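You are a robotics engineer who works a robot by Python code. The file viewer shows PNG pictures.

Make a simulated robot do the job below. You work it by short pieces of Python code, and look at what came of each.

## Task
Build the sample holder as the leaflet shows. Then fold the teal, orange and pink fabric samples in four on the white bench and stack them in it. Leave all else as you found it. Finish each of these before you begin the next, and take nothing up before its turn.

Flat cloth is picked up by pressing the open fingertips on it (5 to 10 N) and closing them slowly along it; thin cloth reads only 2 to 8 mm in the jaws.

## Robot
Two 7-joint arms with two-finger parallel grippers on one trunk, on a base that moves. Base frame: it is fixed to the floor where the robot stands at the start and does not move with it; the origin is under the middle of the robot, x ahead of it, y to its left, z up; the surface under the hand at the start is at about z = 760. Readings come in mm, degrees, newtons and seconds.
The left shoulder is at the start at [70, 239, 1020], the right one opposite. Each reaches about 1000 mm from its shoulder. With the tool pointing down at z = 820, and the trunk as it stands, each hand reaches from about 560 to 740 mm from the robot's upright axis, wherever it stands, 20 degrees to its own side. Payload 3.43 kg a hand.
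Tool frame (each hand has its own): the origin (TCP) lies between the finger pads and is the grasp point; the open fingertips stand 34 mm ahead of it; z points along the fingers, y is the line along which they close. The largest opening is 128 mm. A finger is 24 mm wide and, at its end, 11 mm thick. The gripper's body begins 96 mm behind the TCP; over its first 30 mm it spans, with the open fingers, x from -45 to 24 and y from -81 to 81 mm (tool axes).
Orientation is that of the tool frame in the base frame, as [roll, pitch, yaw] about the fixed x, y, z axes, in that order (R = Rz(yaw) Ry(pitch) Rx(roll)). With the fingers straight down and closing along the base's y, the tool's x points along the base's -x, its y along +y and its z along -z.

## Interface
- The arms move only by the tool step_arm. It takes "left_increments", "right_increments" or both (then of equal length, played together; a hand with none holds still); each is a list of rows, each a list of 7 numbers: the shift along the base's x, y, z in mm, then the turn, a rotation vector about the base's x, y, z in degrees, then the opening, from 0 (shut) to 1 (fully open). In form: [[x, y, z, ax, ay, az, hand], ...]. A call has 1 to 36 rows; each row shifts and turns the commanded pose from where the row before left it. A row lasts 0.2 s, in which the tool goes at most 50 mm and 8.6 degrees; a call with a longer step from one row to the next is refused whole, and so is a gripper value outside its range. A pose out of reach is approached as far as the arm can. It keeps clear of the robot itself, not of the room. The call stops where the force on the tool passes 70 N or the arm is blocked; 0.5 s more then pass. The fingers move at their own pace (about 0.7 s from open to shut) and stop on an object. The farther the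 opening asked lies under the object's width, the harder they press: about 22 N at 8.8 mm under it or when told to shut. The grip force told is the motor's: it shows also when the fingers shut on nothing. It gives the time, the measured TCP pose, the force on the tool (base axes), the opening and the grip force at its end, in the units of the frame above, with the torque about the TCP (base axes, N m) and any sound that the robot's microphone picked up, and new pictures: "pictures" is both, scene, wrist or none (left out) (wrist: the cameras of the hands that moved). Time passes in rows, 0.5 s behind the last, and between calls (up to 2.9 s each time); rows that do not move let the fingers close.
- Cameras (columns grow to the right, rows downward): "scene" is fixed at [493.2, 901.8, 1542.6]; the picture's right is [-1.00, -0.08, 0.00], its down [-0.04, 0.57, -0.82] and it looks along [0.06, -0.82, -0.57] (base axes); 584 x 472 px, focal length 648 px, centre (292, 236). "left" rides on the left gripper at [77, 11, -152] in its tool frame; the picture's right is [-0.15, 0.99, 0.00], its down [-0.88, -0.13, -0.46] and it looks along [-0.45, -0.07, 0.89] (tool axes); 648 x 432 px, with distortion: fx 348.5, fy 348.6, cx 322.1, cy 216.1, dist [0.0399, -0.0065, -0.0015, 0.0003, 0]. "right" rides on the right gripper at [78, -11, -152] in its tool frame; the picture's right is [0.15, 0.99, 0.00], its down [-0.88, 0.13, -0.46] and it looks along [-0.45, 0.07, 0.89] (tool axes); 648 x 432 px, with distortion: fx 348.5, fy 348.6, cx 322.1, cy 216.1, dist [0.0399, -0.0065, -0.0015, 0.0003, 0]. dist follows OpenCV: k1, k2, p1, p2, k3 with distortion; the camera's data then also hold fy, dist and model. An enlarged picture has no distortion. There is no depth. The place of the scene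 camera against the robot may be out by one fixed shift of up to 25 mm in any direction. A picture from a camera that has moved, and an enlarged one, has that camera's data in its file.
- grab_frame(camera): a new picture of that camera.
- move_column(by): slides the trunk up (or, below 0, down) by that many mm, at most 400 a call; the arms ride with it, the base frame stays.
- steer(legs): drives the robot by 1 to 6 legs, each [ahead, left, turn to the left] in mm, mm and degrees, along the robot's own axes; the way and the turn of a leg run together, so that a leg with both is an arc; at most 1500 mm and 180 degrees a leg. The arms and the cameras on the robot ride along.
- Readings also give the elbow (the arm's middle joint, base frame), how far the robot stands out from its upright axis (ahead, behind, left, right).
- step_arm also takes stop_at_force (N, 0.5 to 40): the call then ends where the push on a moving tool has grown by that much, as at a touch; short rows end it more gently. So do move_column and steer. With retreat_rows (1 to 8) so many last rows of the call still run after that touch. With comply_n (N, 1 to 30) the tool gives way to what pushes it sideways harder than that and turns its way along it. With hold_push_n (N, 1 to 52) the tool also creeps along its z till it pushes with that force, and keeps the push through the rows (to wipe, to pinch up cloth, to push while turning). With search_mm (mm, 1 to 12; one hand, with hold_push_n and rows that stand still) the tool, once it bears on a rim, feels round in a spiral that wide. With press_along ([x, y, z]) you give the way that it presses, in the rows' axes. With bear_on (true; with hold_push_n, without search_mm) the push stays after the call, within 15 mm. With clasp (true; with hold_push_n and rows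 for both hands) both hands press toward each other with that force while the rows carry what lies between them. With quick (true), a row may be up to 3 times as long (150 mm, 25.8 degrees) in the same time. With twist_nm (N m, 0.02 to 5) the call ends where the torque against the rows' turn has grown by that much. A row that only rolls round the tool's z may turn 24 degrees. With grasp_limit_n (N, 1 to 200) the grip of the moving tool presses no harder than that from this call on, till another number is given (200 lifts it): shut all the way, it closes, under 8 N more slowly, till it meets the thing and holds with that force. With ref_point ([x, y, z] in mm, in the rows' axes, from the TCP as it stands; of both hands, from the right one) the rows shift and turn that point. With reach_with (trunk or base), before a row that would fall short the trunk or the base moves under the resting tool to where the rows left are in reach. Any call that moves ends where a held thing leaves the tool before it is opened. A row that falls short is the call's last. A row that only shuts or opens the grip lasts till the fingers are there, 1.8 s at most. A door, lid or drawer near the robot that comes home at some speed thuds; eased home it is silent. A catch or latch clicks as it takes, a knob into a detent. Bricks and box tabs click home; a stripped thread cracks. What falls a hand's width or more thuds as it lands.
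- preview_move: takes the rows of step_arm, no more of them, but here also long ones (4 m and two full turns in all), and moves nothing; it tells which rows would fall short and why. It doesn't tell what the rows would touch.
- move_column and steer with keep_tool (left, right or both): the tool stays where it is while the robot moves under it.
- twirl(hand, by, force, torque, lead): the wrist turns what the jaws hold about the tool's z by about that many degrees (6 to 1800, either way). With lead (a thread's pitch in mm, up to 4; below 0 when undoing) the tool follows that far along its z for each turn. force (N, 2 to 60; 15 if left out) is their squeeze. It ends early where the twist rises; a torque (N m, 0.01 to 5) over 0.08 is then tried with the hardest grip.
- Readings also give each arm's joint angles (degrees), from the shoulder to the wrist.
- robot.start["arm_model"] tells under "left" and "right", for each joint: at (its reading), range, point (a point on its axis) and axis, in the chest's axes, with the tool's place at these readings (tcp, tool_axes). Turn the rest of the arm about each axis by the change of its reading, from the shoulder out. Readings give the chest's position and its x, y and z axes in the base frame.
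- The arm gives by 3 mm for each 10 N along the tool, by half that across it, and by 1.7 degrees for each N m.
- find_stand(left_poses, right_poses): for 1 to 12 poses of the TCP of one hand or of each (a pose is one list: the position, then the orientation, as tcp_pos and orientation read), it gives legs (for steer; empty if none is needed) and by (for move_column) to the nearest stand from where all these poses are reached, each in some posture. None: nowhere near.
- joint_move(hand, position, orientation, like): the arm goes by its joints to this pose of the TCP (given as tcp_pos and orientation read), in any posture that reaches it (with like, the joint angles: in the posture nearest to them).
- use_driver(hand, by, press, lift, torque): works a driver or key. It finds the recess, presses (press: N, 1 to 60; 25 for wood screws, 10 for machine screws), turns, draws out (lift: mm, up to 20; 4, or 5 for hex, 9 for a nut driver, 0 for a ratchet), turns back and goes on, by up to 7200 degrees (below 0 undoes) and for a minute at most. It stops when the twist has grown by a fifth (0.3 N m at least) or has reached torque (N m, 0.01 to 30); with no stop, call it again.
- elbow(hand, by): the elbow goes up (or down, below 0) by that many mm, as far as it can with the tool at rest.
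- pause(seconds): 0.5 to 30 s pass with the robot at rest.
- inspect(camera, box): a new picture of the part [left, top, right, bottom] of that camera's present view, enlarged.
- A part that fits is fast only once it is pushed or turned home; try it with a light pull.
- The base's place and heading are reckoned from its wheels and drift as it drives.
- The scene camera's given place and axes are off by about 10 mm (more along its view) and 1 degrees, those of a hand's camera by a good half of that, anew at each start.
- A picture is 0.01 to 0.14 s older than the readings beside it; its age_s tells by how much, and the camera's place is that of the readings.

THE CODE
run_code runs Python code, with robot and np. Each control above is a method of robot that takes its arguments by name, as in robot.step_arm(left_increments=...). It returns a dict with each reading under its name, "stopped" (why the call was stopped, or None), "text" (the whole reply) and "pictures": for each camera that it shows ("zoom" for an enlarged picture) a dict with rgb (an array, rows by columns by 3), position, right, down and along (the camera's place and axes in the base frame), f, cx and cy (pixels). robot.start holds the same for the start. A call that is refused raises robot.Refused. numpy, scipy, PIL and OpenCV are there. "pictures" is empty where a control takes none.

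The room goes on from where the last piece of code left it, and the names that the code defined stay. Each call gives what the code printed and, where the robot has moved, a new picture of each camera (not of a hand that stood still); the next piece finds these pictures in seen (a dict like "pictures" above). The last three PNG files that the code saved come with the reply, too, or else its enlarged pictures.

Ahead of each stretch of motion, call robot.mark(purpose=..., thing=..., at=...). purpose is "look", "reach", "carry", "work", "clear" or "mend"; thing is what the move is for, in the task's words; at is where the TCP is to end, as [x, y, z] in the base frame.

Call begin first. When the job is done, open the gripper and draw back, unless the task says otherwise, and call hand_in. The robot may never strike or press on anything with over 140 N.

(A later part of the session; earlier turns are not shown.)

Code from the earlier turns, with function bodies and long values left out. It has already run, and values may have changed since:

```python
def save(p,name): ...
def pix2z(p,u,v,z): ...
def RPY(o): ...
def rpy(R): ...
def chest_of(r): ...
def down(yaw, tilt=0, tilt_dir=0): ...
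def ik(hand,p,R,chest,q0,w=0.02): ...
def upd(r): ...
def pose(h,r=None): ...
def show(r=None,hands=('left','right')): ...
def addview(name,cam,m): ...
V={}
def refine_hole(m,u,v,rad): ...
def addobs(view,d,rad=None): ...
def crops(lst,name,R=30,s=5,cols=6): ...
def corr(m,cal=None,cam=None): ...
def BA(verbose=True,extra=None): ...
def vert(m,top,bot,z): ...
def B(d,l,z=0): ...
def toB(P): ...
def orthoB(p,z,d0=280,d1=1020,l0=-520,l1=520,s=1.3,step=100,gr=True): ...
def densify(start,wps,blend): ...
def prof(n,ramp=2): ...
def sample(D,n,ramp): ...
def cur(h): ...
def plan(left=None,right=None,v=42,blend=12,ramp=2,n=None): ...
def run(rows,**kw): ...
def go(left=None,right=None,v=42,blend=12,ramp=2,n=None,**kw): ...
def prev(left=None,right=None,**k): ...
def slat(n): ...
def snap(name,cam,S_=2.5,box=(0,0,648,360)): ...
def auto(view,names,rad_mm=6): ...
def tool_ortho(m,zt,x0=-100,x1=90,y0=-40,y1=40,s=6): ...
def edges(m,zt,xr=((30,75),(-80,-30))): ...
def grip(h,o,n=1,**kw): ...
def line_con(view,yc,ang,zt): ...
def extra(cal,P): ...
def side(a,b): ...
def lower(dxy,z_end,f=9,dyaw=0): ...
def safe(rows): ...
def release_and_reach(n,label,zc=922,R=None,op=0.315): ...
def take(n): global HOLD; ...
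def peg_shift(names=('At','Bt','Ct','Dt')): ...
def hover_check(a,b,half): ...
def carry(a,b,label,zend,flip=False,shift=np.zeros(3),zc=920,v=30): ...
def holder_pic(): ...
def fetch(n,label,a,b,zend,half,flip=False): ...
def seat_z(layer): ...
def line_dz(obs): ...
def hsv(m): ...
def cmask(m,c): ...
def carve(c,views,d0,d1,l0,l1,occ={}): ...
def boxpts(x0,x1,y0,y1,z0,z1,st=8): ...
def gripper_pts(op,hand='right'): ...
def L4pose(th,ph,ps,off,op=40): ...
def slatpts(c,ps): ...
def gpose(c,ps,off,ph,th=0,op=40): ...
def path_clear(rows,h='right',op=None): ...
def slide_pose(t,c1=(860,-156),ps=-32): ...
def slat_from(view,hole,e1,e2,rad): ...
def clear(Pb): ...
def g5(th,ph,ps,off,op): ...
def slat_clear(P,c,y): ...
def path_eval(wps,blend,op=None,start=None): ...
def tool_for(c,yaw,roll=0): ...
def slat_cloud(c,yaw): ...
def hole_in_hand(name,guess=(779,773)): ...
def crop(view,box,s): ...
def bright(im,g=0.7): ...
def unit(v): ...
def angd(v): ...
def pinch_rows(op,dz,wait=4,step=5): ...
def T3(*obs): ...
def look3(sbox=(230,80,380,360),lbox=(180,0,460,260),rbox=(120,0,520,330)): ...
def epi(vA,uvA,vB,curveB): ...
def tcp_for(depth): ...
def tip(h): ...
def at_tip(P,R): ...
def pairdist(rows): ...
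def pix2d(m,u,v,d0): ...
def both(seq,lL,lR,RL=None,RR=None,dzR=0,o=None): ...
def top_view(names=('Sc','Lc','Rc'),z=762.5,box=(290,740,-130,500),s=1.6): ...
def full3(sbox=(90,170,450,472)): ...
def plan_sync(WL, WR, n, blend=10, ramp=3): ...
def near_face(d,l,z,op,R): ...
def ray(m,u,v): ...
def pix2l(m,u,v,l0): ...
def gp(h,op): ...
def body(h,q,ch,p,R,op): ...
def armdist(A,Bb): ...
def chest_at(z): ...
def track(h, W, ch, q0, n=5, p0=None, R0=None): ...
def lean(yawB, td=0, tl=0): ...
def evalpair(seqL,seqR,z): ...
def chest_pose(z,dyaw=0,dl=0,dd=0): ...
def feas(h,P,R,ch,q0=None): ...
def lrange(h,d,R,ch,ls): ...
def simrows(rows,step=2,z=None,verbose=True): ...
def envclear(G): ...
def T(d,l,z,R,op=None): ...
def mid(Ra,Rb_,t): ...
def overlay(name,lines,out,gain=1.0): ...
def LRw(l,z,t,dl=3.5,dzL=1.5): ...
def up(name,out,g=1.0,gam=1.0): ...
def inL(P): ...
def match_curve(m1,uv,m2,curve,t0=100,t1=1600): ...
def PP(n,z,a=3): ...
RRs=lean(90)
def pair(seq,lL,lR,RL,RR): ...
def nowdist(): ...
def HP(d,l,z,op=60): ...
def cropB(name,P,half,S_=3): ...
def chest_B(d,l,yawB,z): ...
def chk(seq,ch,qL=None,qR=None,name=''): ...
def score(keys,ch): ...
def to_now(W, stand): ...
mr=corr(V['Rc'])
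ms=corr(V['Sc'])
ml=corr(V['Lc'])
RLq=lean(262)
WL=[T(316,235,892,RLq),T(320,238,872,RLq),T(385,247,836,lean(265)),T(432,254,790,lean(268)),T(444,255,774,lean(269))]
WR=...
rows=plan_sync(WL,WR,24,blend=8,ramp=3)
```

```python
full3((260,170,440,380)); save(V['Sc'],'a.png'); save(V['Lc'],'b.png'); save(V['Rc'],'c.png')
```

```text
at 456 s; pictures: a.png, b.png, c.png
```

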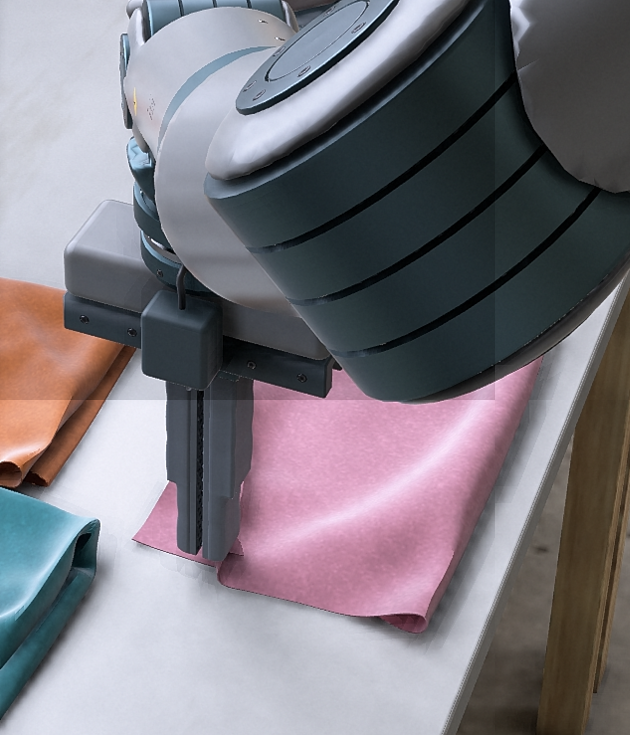

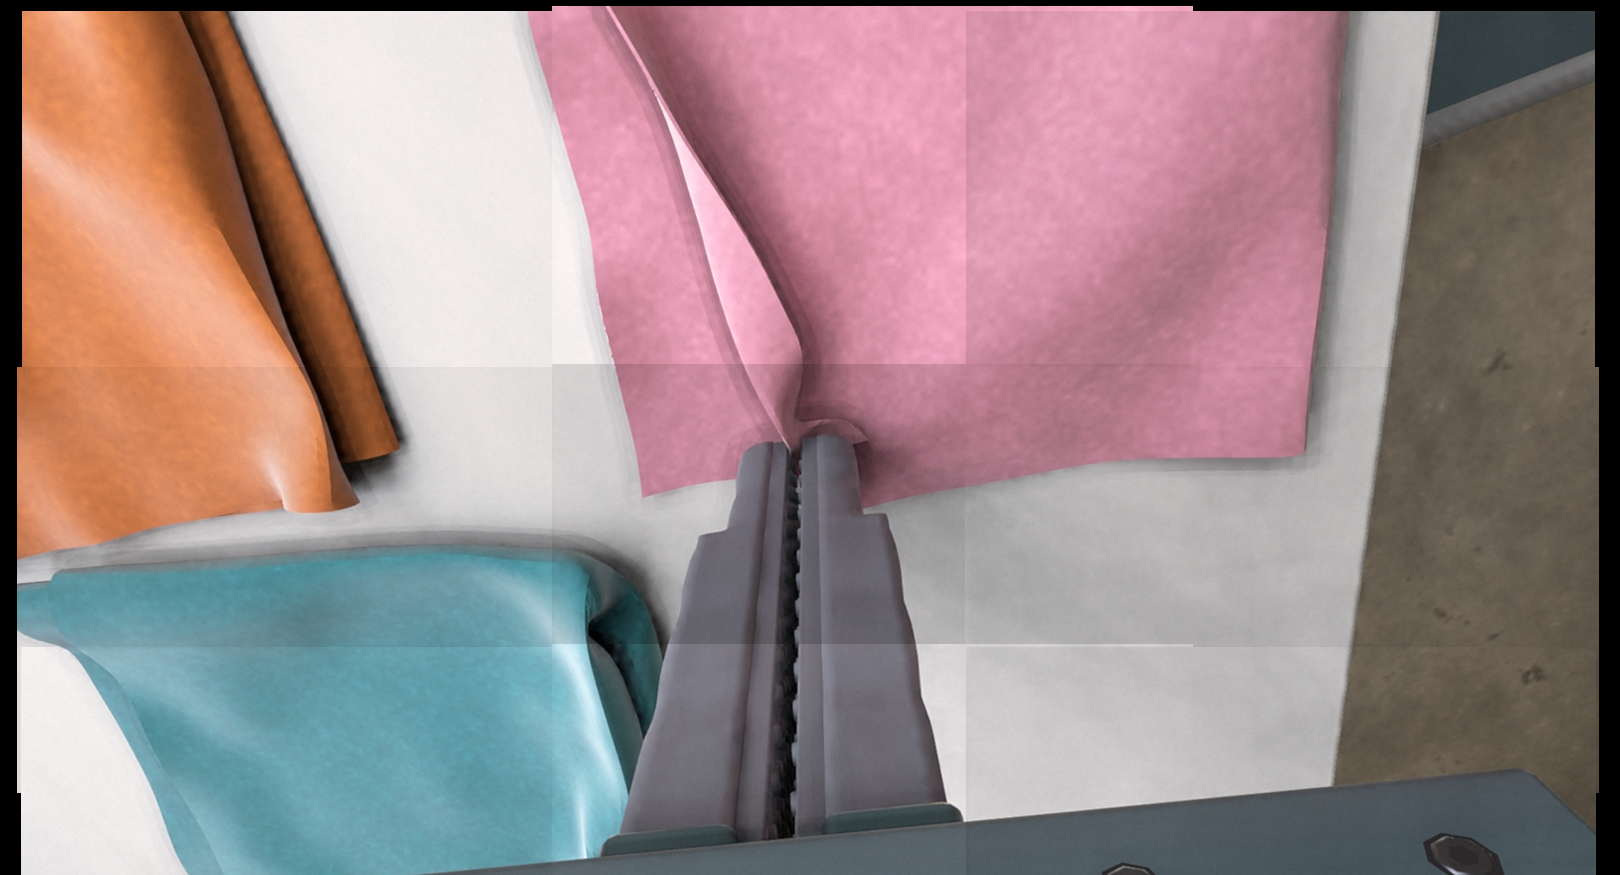

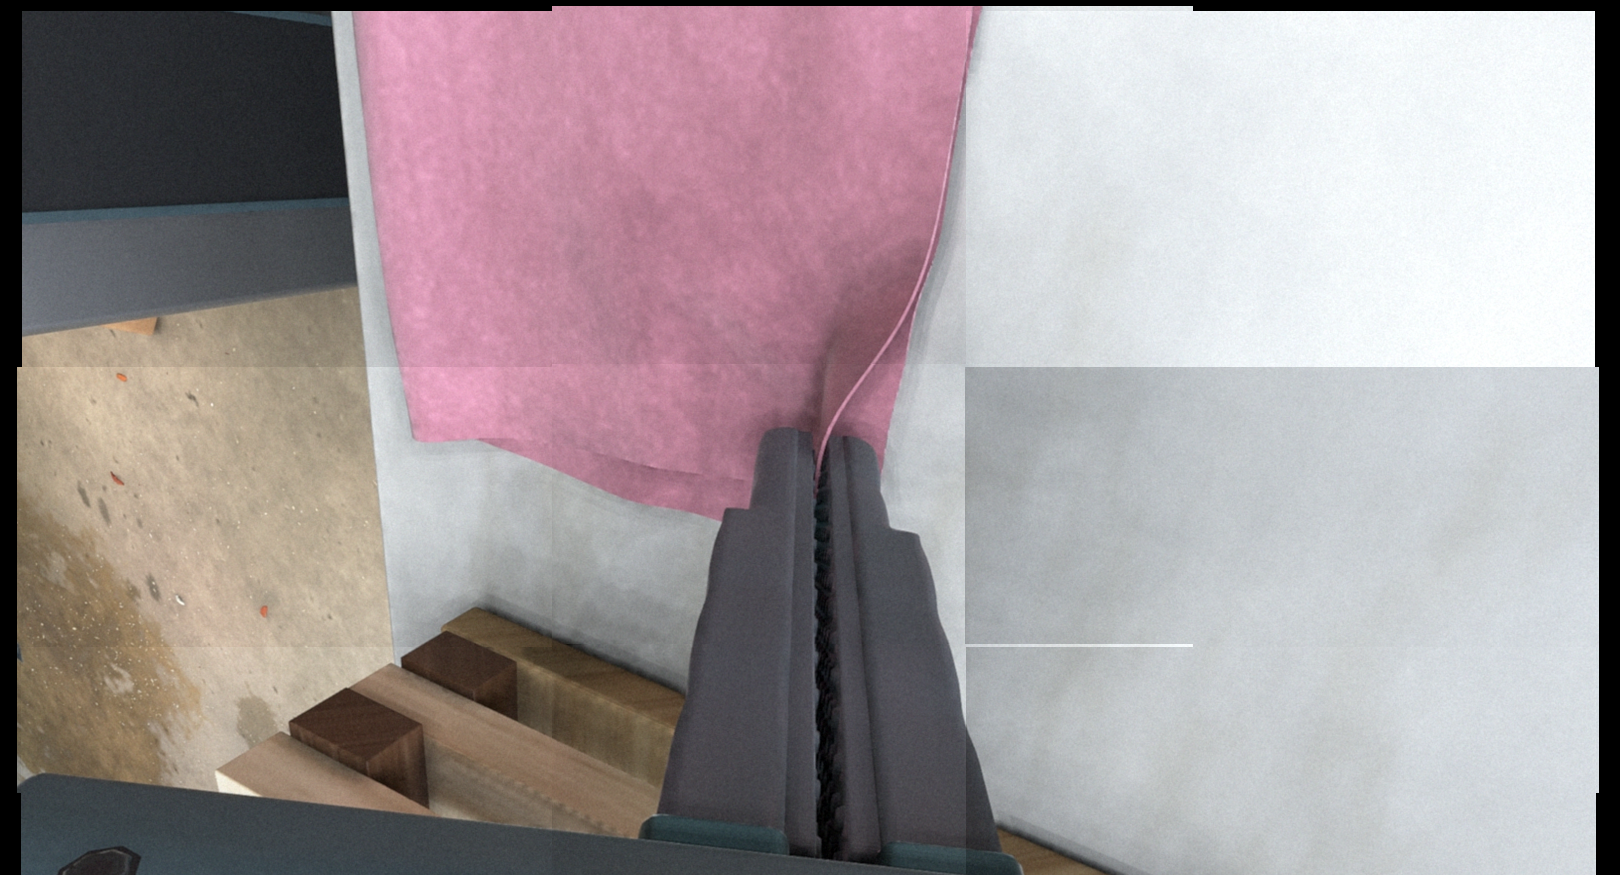

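```python
mr=corr(V['Rc']); ms=corr(V['Sc']); ml=corr(V['Lc'])
f=lambda m,uv,z: np.round(toB(pix2z(m,*uv,z)),1)
print('bottom far left',f(ml,(643,496),762),f(ms,(132,540),762)); print('far edge',f(ml,(590,240),762),f(ml,(530,15),762))
print('crease left',f(ml,(1305,456),768),f(ms,(424,632),765),f(ml,(1345,15),768))
print('top left edge',f(ml,(865,508),765),f(ml,(1100,461),765),f(ms,(220,583),765))
print('top held edge',f(ml,(610,8),765),f(ml,(660,100),767),f(ml,(800,350),775))
print('crease right',f(mr,(415,440),768),f(mr,(353,15),768))
print('bottom right edge',f(mr,(485,441),762),f(mr,(630,500),762),f(mr,(720,521),762)); print('top right edge',f(mr,(640,466),764),f(mr,(745,481),765))
print('bottom far edge',f(mr,(882,470),762),f(mr,(915,320),762),f(mr,(980,10),762)); print('top far edge',f(mr,(972,10),764),f(mr,(940,210),765))
zs=robot.inspect(camera='scene',box=[290,300,360,357])['pictures']['zoom']; addview('zs','scene',zs); up('zs','a.png')
zl=robot.inspect(camera='left',box=[250,110,400,210])['pictures']['zoom']; addview('zl','left',zl); up('zl','b.png',1.1,0.9)
```

```text
bottom far left [484.  257.3 762. ] [482.5 253.1 762. ]
far edge [480.6 196.2 762. ] [480.8 153.6 762. ]
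crease left [325.9 269.2 768. ] [327.5 262.7 765. ] [327.1 178.8 768. ]
top left edge [429.7 267.8 765. ] [372.5 264.3 765. ] [429.5 268.1 765. ]
top held edge [464.5 155.3 765. ] [458.4 172.2 767. ] [438.7 223.9 775. ]
crease right [332.8 -57.4 768. ] [321.5  50.9 768. ]
bottom right edge [354.  -53.2 762. ] [405.  -55.8 762. ] [433.3 -52.8 762. ]
top right edge [408.9 -43.8 764. ] [440.6 -37.9 765. ]
bottom far edge [474.1 -25.5 762. ] [474.9  10.  762. ] [475.4  68.  762. ]
top far edge [474.5  67.7 764. ] [476.3  33.  765. ]
at 456 s; pictures: a.png, b.png
```

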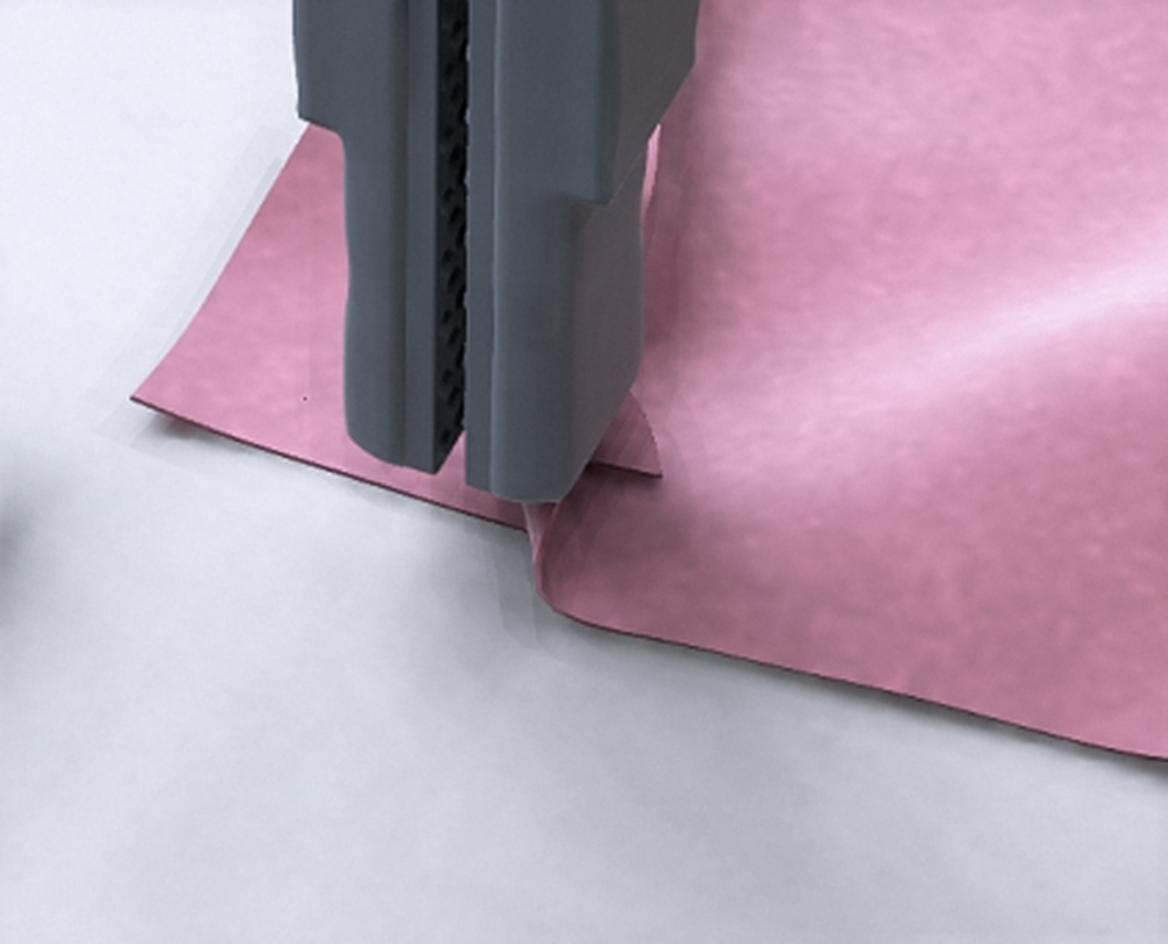

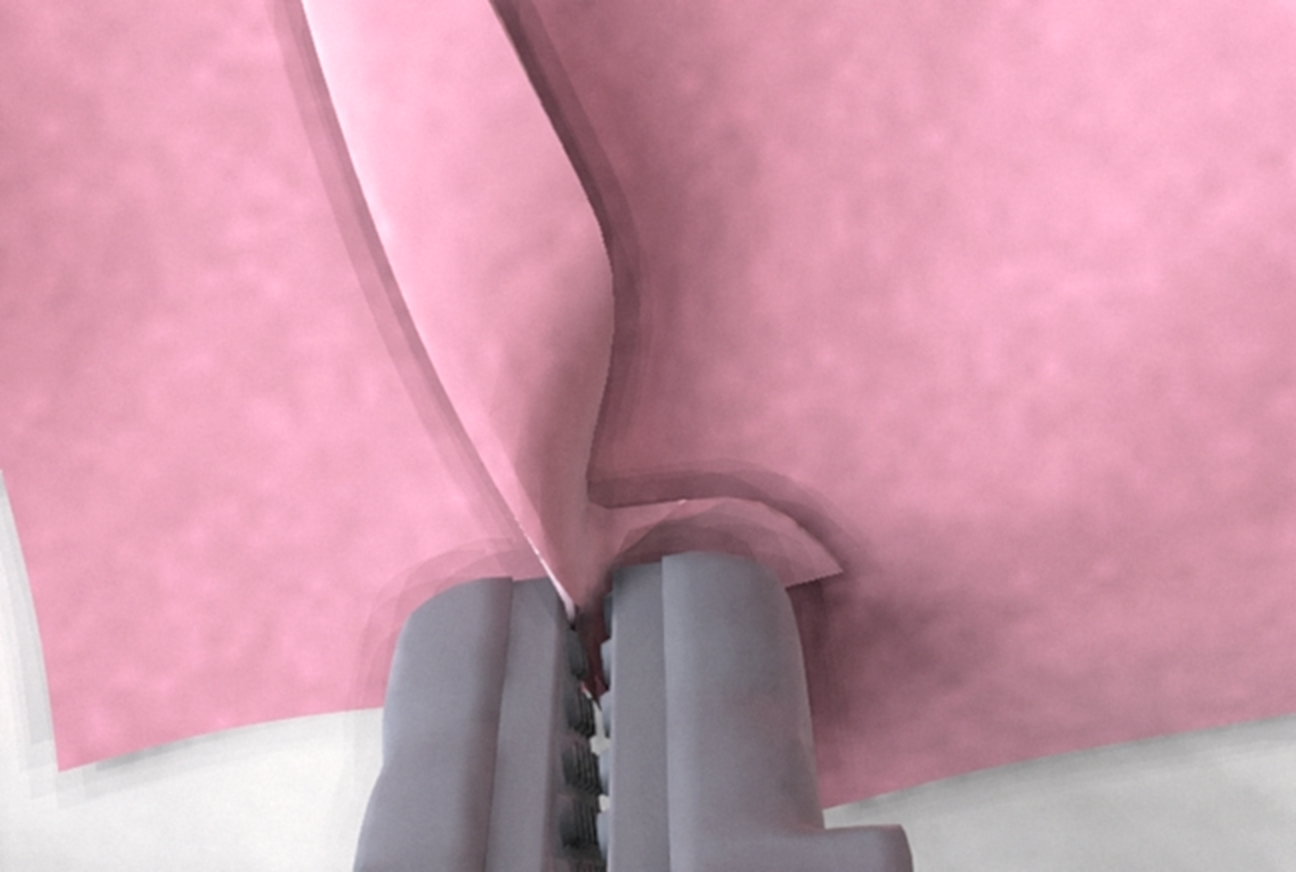

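```python
WR=[T(465,-26,776,lean(90,20),17),T(481,-26,772,lean(90,7),17),T(498,-26,773,lean(88,0),17),T(500,-27,795,lean(62,2),26),T(480,-25,812,lean(25,4),36),T(468,-24,800,lean(0,0,-2.2),38)]
WL=[T(443,254,776,lean(269,-4),22),T(440,249,781,lean(269,-14),46),T(435,243,783,lean(269,-20),58)]
rr=plan(right=WR,n=22,blend=4,ramp=2)['right']; rl=plan(left=WL,n=6,blend=4,ramp=1)['left']
rr=np.vstack([[0,0,0,0,0,0,10/128],rr]); rr[1:4,6]=np.maximum(rr[1:4,6],[14/128,17/128,17/128])
rl=np.vstack([[0,0,0,0,0,0,8/128],rl]); rl[1,6]=max(rl[1,6],14/128); rl=np.vstack([rl,[[0,0,0,0,0,0,58/128]]*(len(rr)-len(rl))])
rows={'left':rl,'right':rr}; print(len(rr),np.round(rr[:,6]*128),np.round(rl[:8,6]*128),np.round(np.linalg.norm(rr[:,3:6],axis=1),1))
simrows(rows,1); print(safe(rows))
```

```text
23 [10. 14. 17. 17. 17. 17. 18. 20. 22. 24. 26. 28. 29. 31. 32. 34. 35. 36. 37. 37. 38. 38. 38.] [ 8. 14. 27. 37. 46. 54. 58. 58.] [0.  1.9 3.8 5.6 5.6 5.7 4.5 5.7 5.7 5.7 5.7 5.7 5.7 5.7 5.7 5.7 5.7 5.6 5.7 5.7 5.7 3.8 1.9]
rows 23 armdist [np.float64(99.0), 0, array([215., 159., 174.,  99.])] ik err {'left': np.float64(0.0), 'right': np.float64(0.0)} env {'left': 226, 'right': 45} q end {'left': [47, 37, -100, 110, 22, -67, 169], 'right': [49, 33, -92, 105, -131, 74, 90]}
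True
at 456 s; pictures: scene
```

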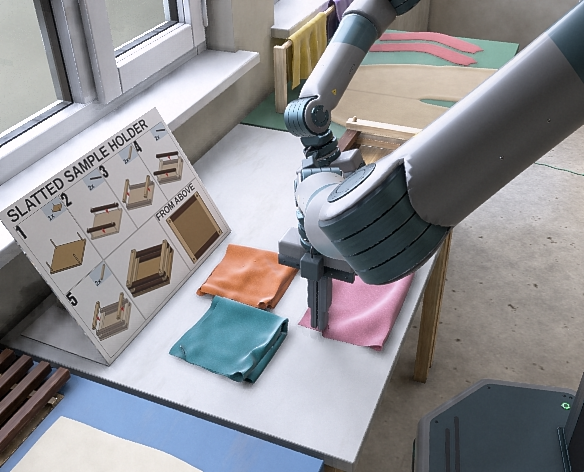

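```python
robot.mark(purpose='work',thing='pink fabric sample',at=WR[-1][0].tolist())
run(rows); show(); print(toB(tip('left')),toB(tip('right')))
```

```text
t 461.6 stopped None chest z 1417.2
  left [480.3, 87.8, 815.3] [-160.2, 0.2, -110.0] F [-0.6, 5.1, -0.8] T [-0.89, -0.25, -0.21] open 57.8 grip 0.0 q [42.9, 37.4, -94.6, 110.2, 21.8, -68.5, 164.9] el [372.0, 432.0, 1152.0]
  right [433.6, -180.0, 833.7] [-177.3, 0.2, -19.2] F [-5.4, 0.0, -2.8] T [-0.06, -0.96, -0.1] open 38.1 grip 0.1 q [50.4, 33.0, -94.2, 105.2, -129.9, 72.9, 90.7] el [302.0, -486.0, 1176.0]
[435.  243.1 783.3] [468.7 -23.3 799.7]
at 462 s; pictures: scene, right, left
```

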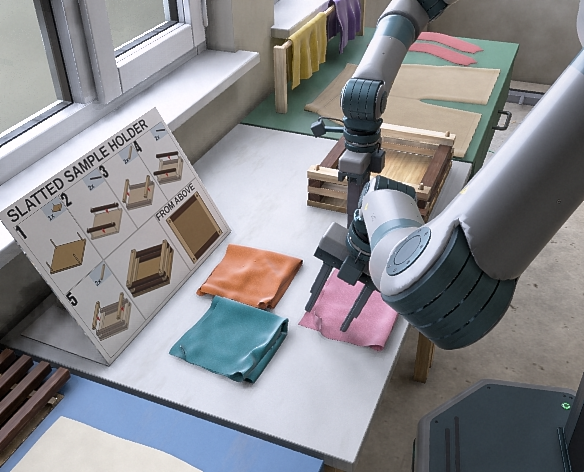

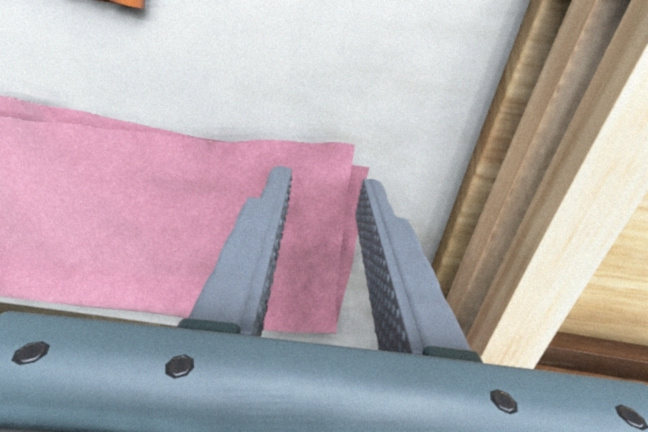

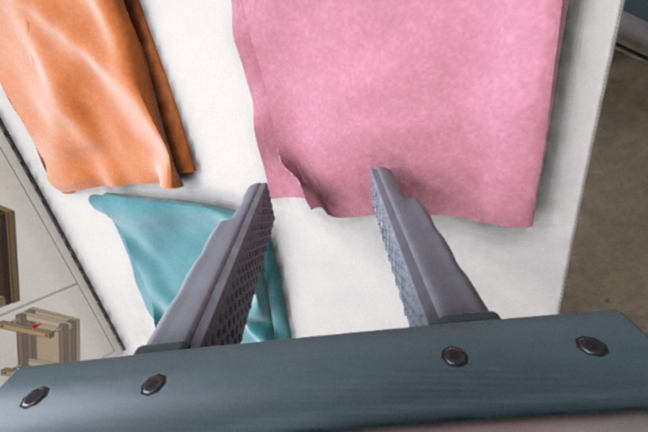

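```python
zs=robot.inspect(camera='scene',box=[285,290,375,363])['pictures']['zoom']; addview('zs','scene',zs); up('zs','a.png')
zl=robot.inspect(camera='left',box=[220,80,440,227])['pictures']['zoom']; addview('zl','left',zl); up('zl','b.png',1.1,0.9)
zr=robot.inspect(camera='right',box=[210,90,450,300])['pictures']['zoom']; addview('zr','right',zr); up('zr','c.png',1.1,0.9)
```

```text
at 462 s; pictures: a.png, b.png, c.png
```

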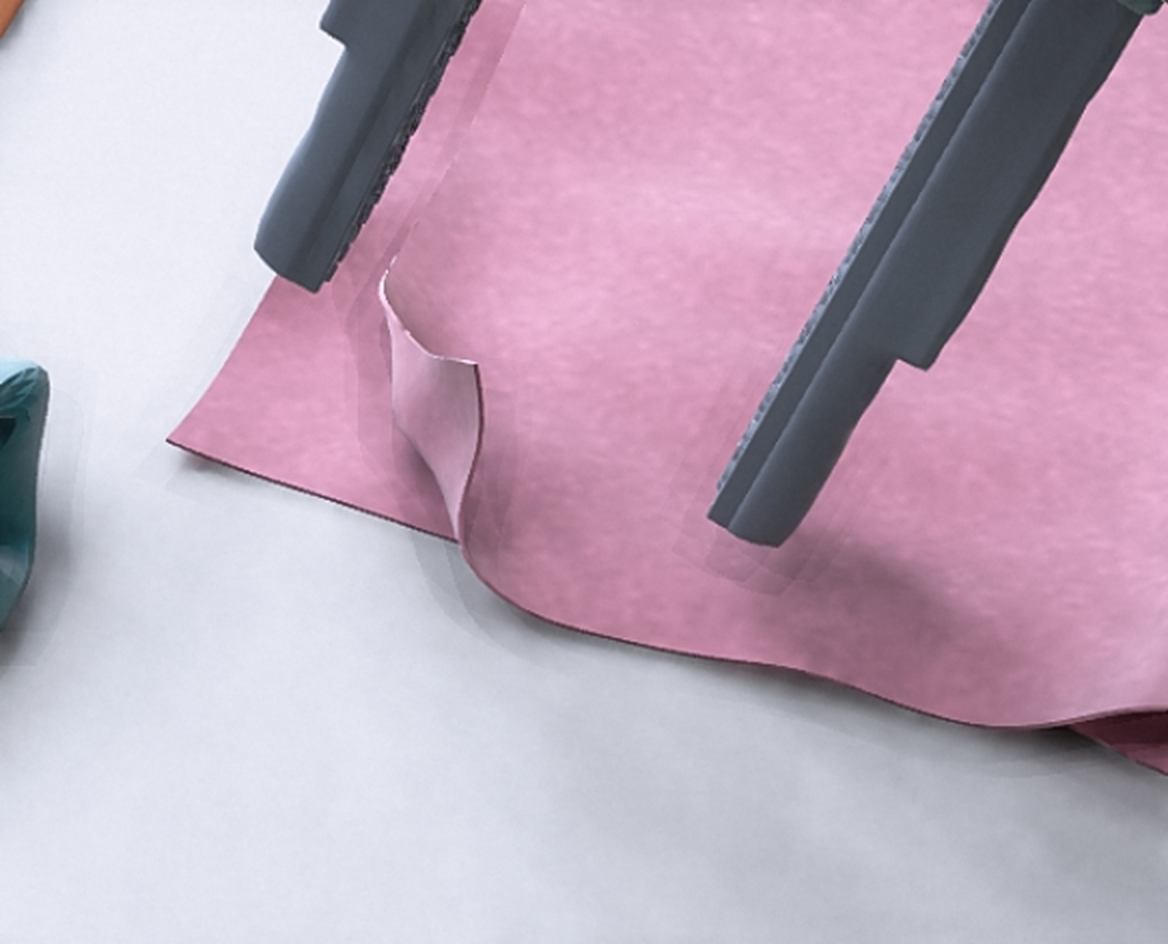

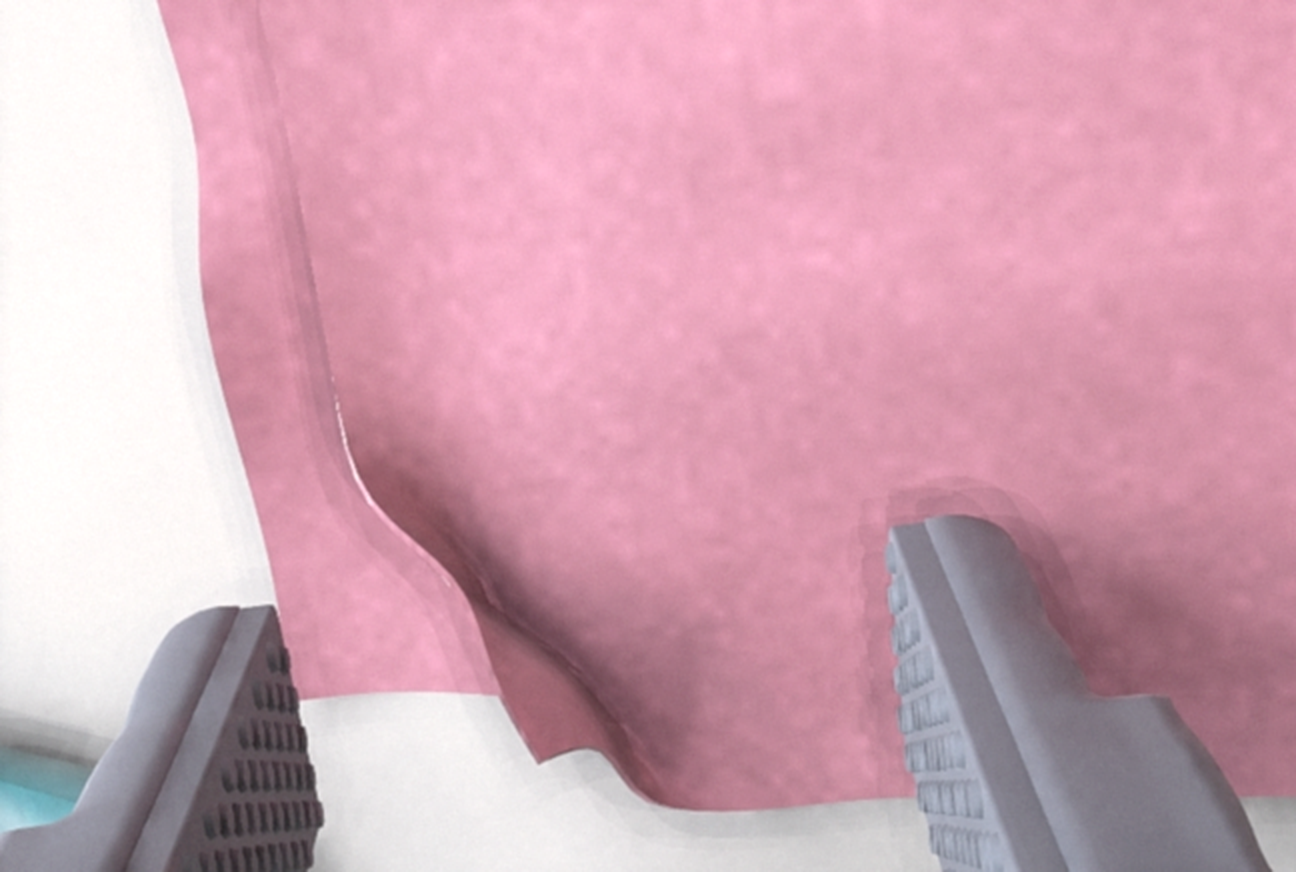

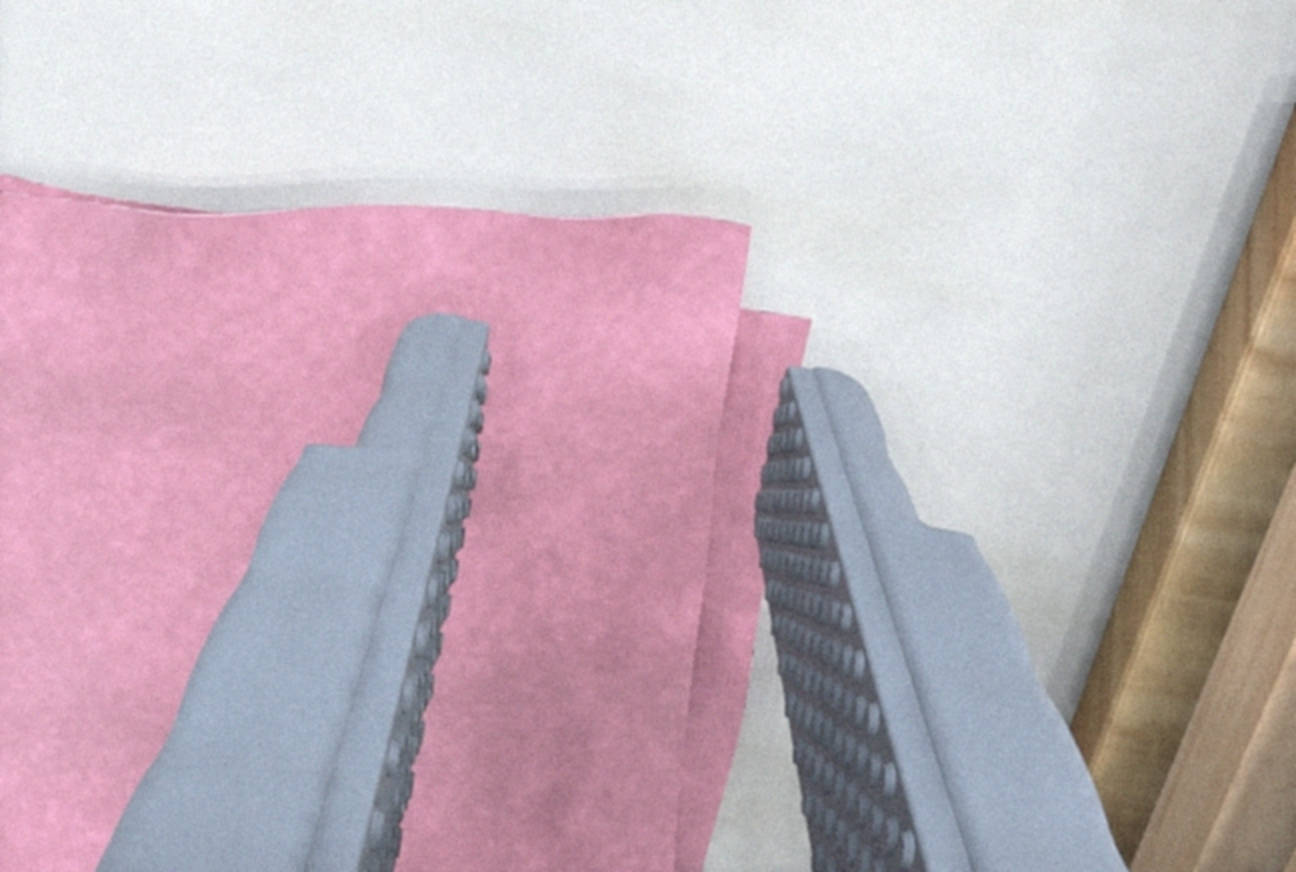

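```python
mr=corr(V['zr']); ms=corr(V['zs']); ml=corr(V['zl'])
T3(('zl',540/2,764/2),('zs',476/2,364/2))
f2=lambda m,uv,z: np.round(toB(pix2z(m,uv[0]/2,uv[1]/2,z)),1)
print('flap foot',f2(ml,(660,805),765),f2(ml,(490,600),765),f2(ml,(340,420),765))
print('top right',f2(mr,(750,226),765),f2(mr,(720,430),764),f2(mr,(690,700),764),f2(mr,(674,870),764)); print('top far',f2(mr,(400,206),764),f2(mr,(200,215),764))
print('bottom right',f2(mr,(811,320),762),f2(mr,(745,309),762),f2(mr,(762,600),762),f2(mr,(735,750),762),f2(mr,(706,870),762))
z2=robot.inspect(camera='right',box=[250,260,400,360])['pictures']['zoom']; addview('zr2','right',z2); up('zr2','a.png',1.1,0.9)
```

```text
[438.8 250.7 789.6] err [0.3 0.3]
flap foot [437.4 268.5 765. ] [453.6 243.7 765. ] [467.3 222.8 765. ]
top right [487.9 -37.  765. ] [454.  -38.9 764. ] [401.8 -43.4 764. ] [363.2 -47.2 764. ]
top far [481.7  15.8 764. ] [475.1  46.2 764. ]
bottom right [474.  -49.6 762. ] [474.  -39.1 762. ] [423.1 -52.1 762. ] [391.3 -53.6 762. ] [362.8 -53.5 762. ]
at 462 s; pictures: a.png
```

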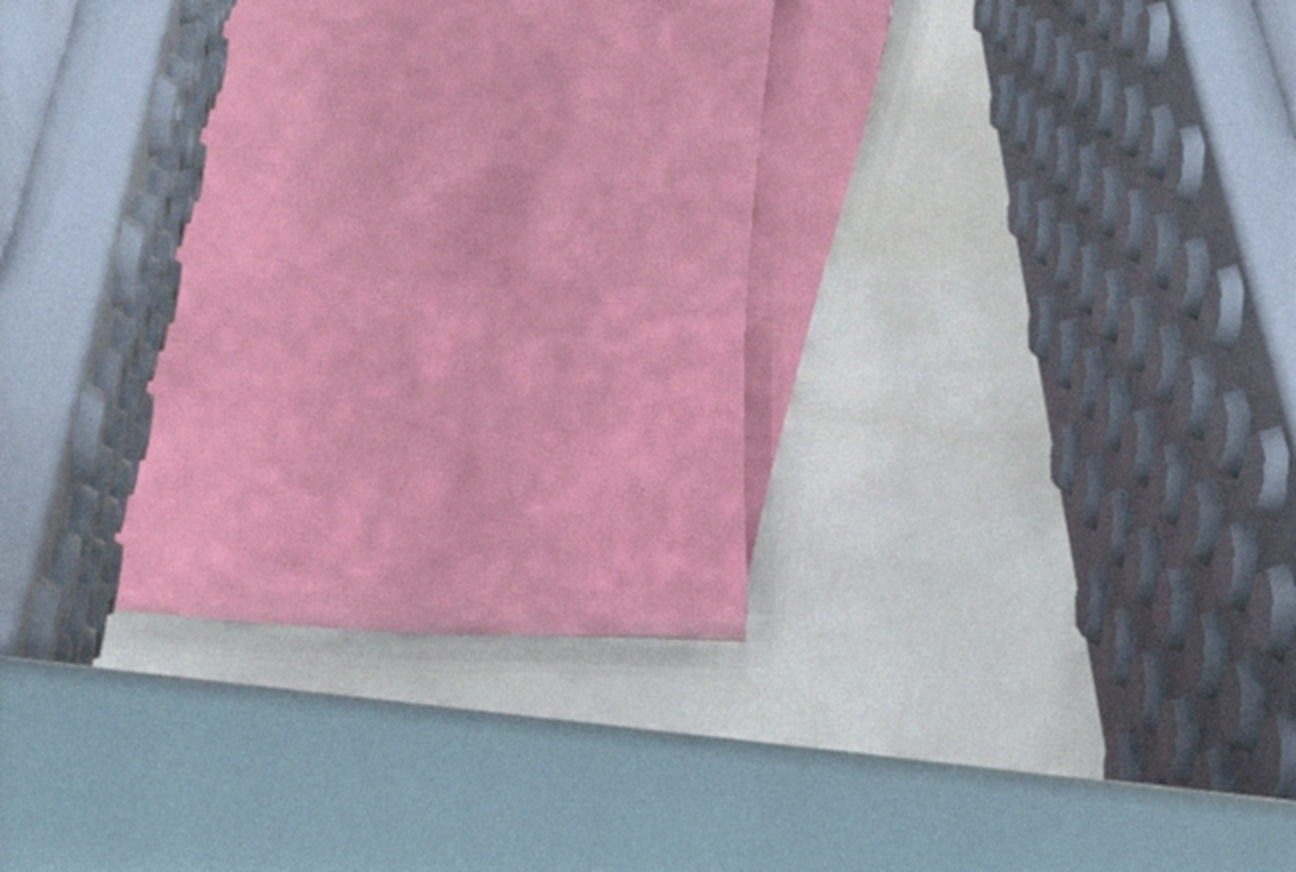

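```python
CC=toB(T3(('Rc',415,440),('zr2',745/2,640/2)))
print(f2(corr(V['zr2']),(115,612),768),f2(corr(V['zr2']),(750,560),762))
Rs_=lean(266,-20)
WL=[T(447,247,781,Rs_,58),T(472,256,780,Rs_,58),T(500,262,780,lean(264,-21),58),T(503,258,800,lean(258,-19),52),T(470,200,830,lean(235,-16),40),T(390,60,830,lean(200,-13),28),T(348,-46,800,lean(180,-12),22)]
rl=plan(left=WL,n=25,blend=4,ramp=2)['left']
# slow sweep first, then travel
r1=plan(left=WL[:4],n=10,blend=3,ramp=1)['left']
import copy
def plan_from(h,start,W,n,blend=10,ramp=2): return sample(densify(start,W,blend),n,ramp)
r2=plan_from('left',WL[3],WL[4:],15,blend=14,ramp=2)
rl=np.vstack([r1,r2])
RRd=lean(0,0,-2.2)
rr=plan(right=[T(462,-22.5,775,RRd,38),T(461,-22.5,765,RRd,38)],n=6,blend=4,ramp=2)['right']
rr=np.vstack([[[0,0,0,0,0,0,38/128]]*(len(rl)-len(rr)),rr])
rows={'left':rl,'right':rr}; print(np.round(np.linalg.norm(rl[:,:3],axis=1)),np.round(np.linalg.norm(rl[:,3:6],axis=1),1))
simrows(rows,1); print(safe(rows))
```

```text
[343.1 -51.2 778.5] err [0.8 0.8]
[322.6   7.  768. ] [335.9 -52.5 762. ]
[ 4.  9. 12. 12. 12. 12.  8.  7.  7.  4.  6. 13. 19. 19. 21. 27. 27. 27. 27. 27. 30. 34. 35. 23. 12.] [1.1 1.9 0.2 0.  0.7 0.9 1.3 2.1 2.1 1.1 2.  4.1 6.1 6.1 6.1 6.1 6.1 6.1 6.1 6.1 6.1 6.1 6.1 4.  2. ]
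rows 25 armdist [np.float64(21.0), 19, array([79., 71., 53., 21.])] ik err {'left': np.float64(0.0), 'right': np.float64(0.0)} env {'left': 38, 'right': 36} q end {'left': [56, -4, -119, 102, 39, -80, 111], 'right': [48, 31, -95, 100, -132, 70, 90]}
True
at 462 s; pictures: scene
```

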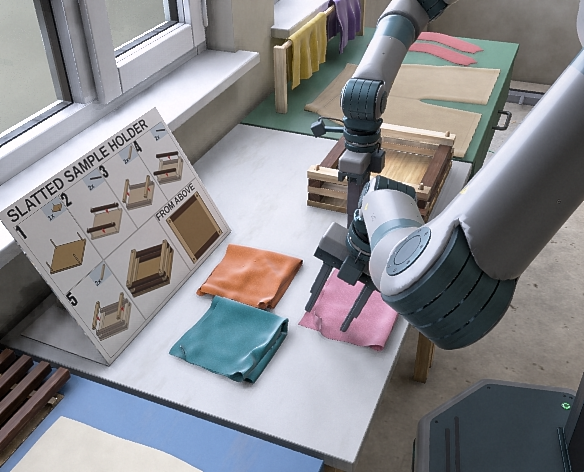

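```python
WL[4:]=[T(455,210,828,lean(235,-16),40),T(356,70,830,lean(198,-13),28),T(347,-44,800,lean(180,-12),22)]
r2=plan_from('left',WL[3],WL[4:],15,blend=14,ramp=2); rl=np.vstack([r1,r2]); rows={'left':rl,'right':rr}
simrows(rows,1)
if safe(rows):
    robot.mark(purpose='work',thing='pink fabric sample',at=WL[-1][0].tolist())
    run(rows); show(); print(toB(tip('left')),toB(tip('right')),nowdist())
```

```text
rows 25 armdist [np.float64(43.0), 21, array([87., 78., 66., 43.])] ik err {'left': np.float64(0.0), 'right': np.float64(0.0)} env {'left': 40, 'right': 36} q end {'left': [56, -4, -119, 102, 38, -80, 110], 'right': [48, 31, -95, 100, -132, 70, 90]}
t 468.1 stopped None chest z 1417.2
  left [305.8, -154.4, 832.7] [179.8, 12.1, 160.5] F [-0.2, 0.3, -0.2] T [-0.08, -0.02, -0.05] open 21.4 grip 0.0 q [50.9, -1.1, -113.7, 103.1, 34.4, -84.7, 105.3] el [417.1, 151.0, 1137.0]
  right [426.6, -175.9, 799.0] [-177.8, 0.1, -19.7] F [-5.4, -0.1, -3.3] T [-0.05, -0.94, -0.1] open 38.1 grip 0.0 q [48.2, 31.2, -96.0, 101.1, -132.4, 70.1, 91.3] el [298.0, -473.0, 1160.0]
[346.9 -43.3 799.5] [460.8 -22.1 765. ] [73. 66. 62. 49.]
at 468 s; pictures: scene, right, left
```

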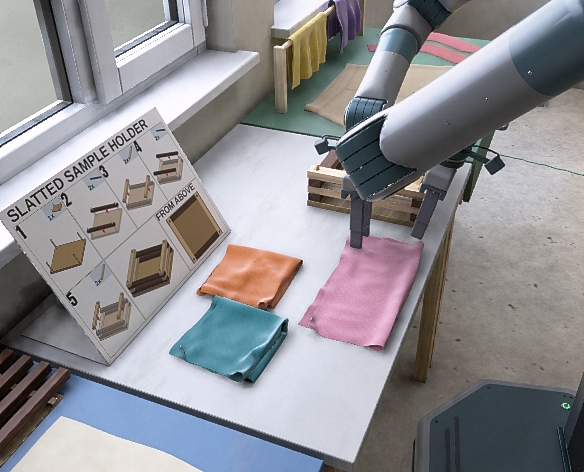

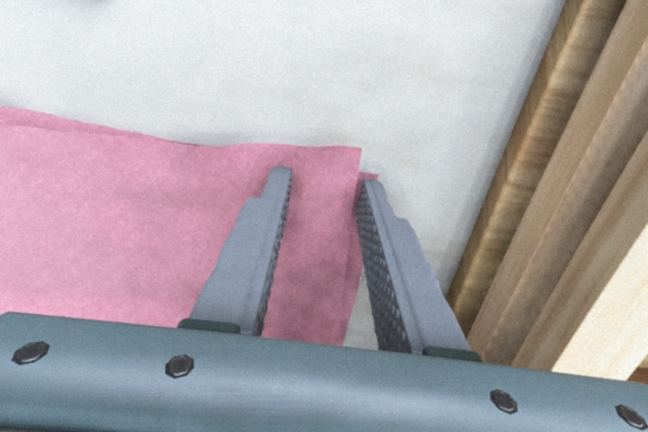

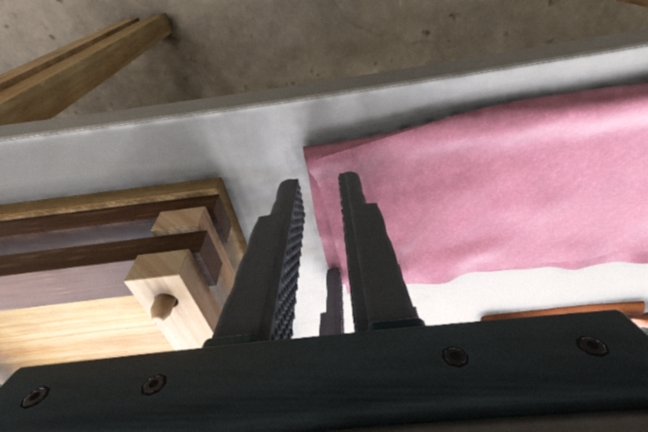

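```python
zs=robot.inspect(camera='scene',box=[280,250,420,363])['pictures']['zoom']; addview('zs','scene',zs); up('zs','a.png')
zl=robot.inspect(camera='left',box=[220,90,440,237])['pictures']['zoom']; addview('zl','left',zl); up('zl','b.png',1.1,0.9)
zr=robot.inspect(camera='right',box=[230,110,430,244])['pictures']['zoom']; addview('zr','right',zr); up('zr','c.png',1.1,0.9)
```

```text
at 468 s; pictures: a.png, b.png, c.png
```

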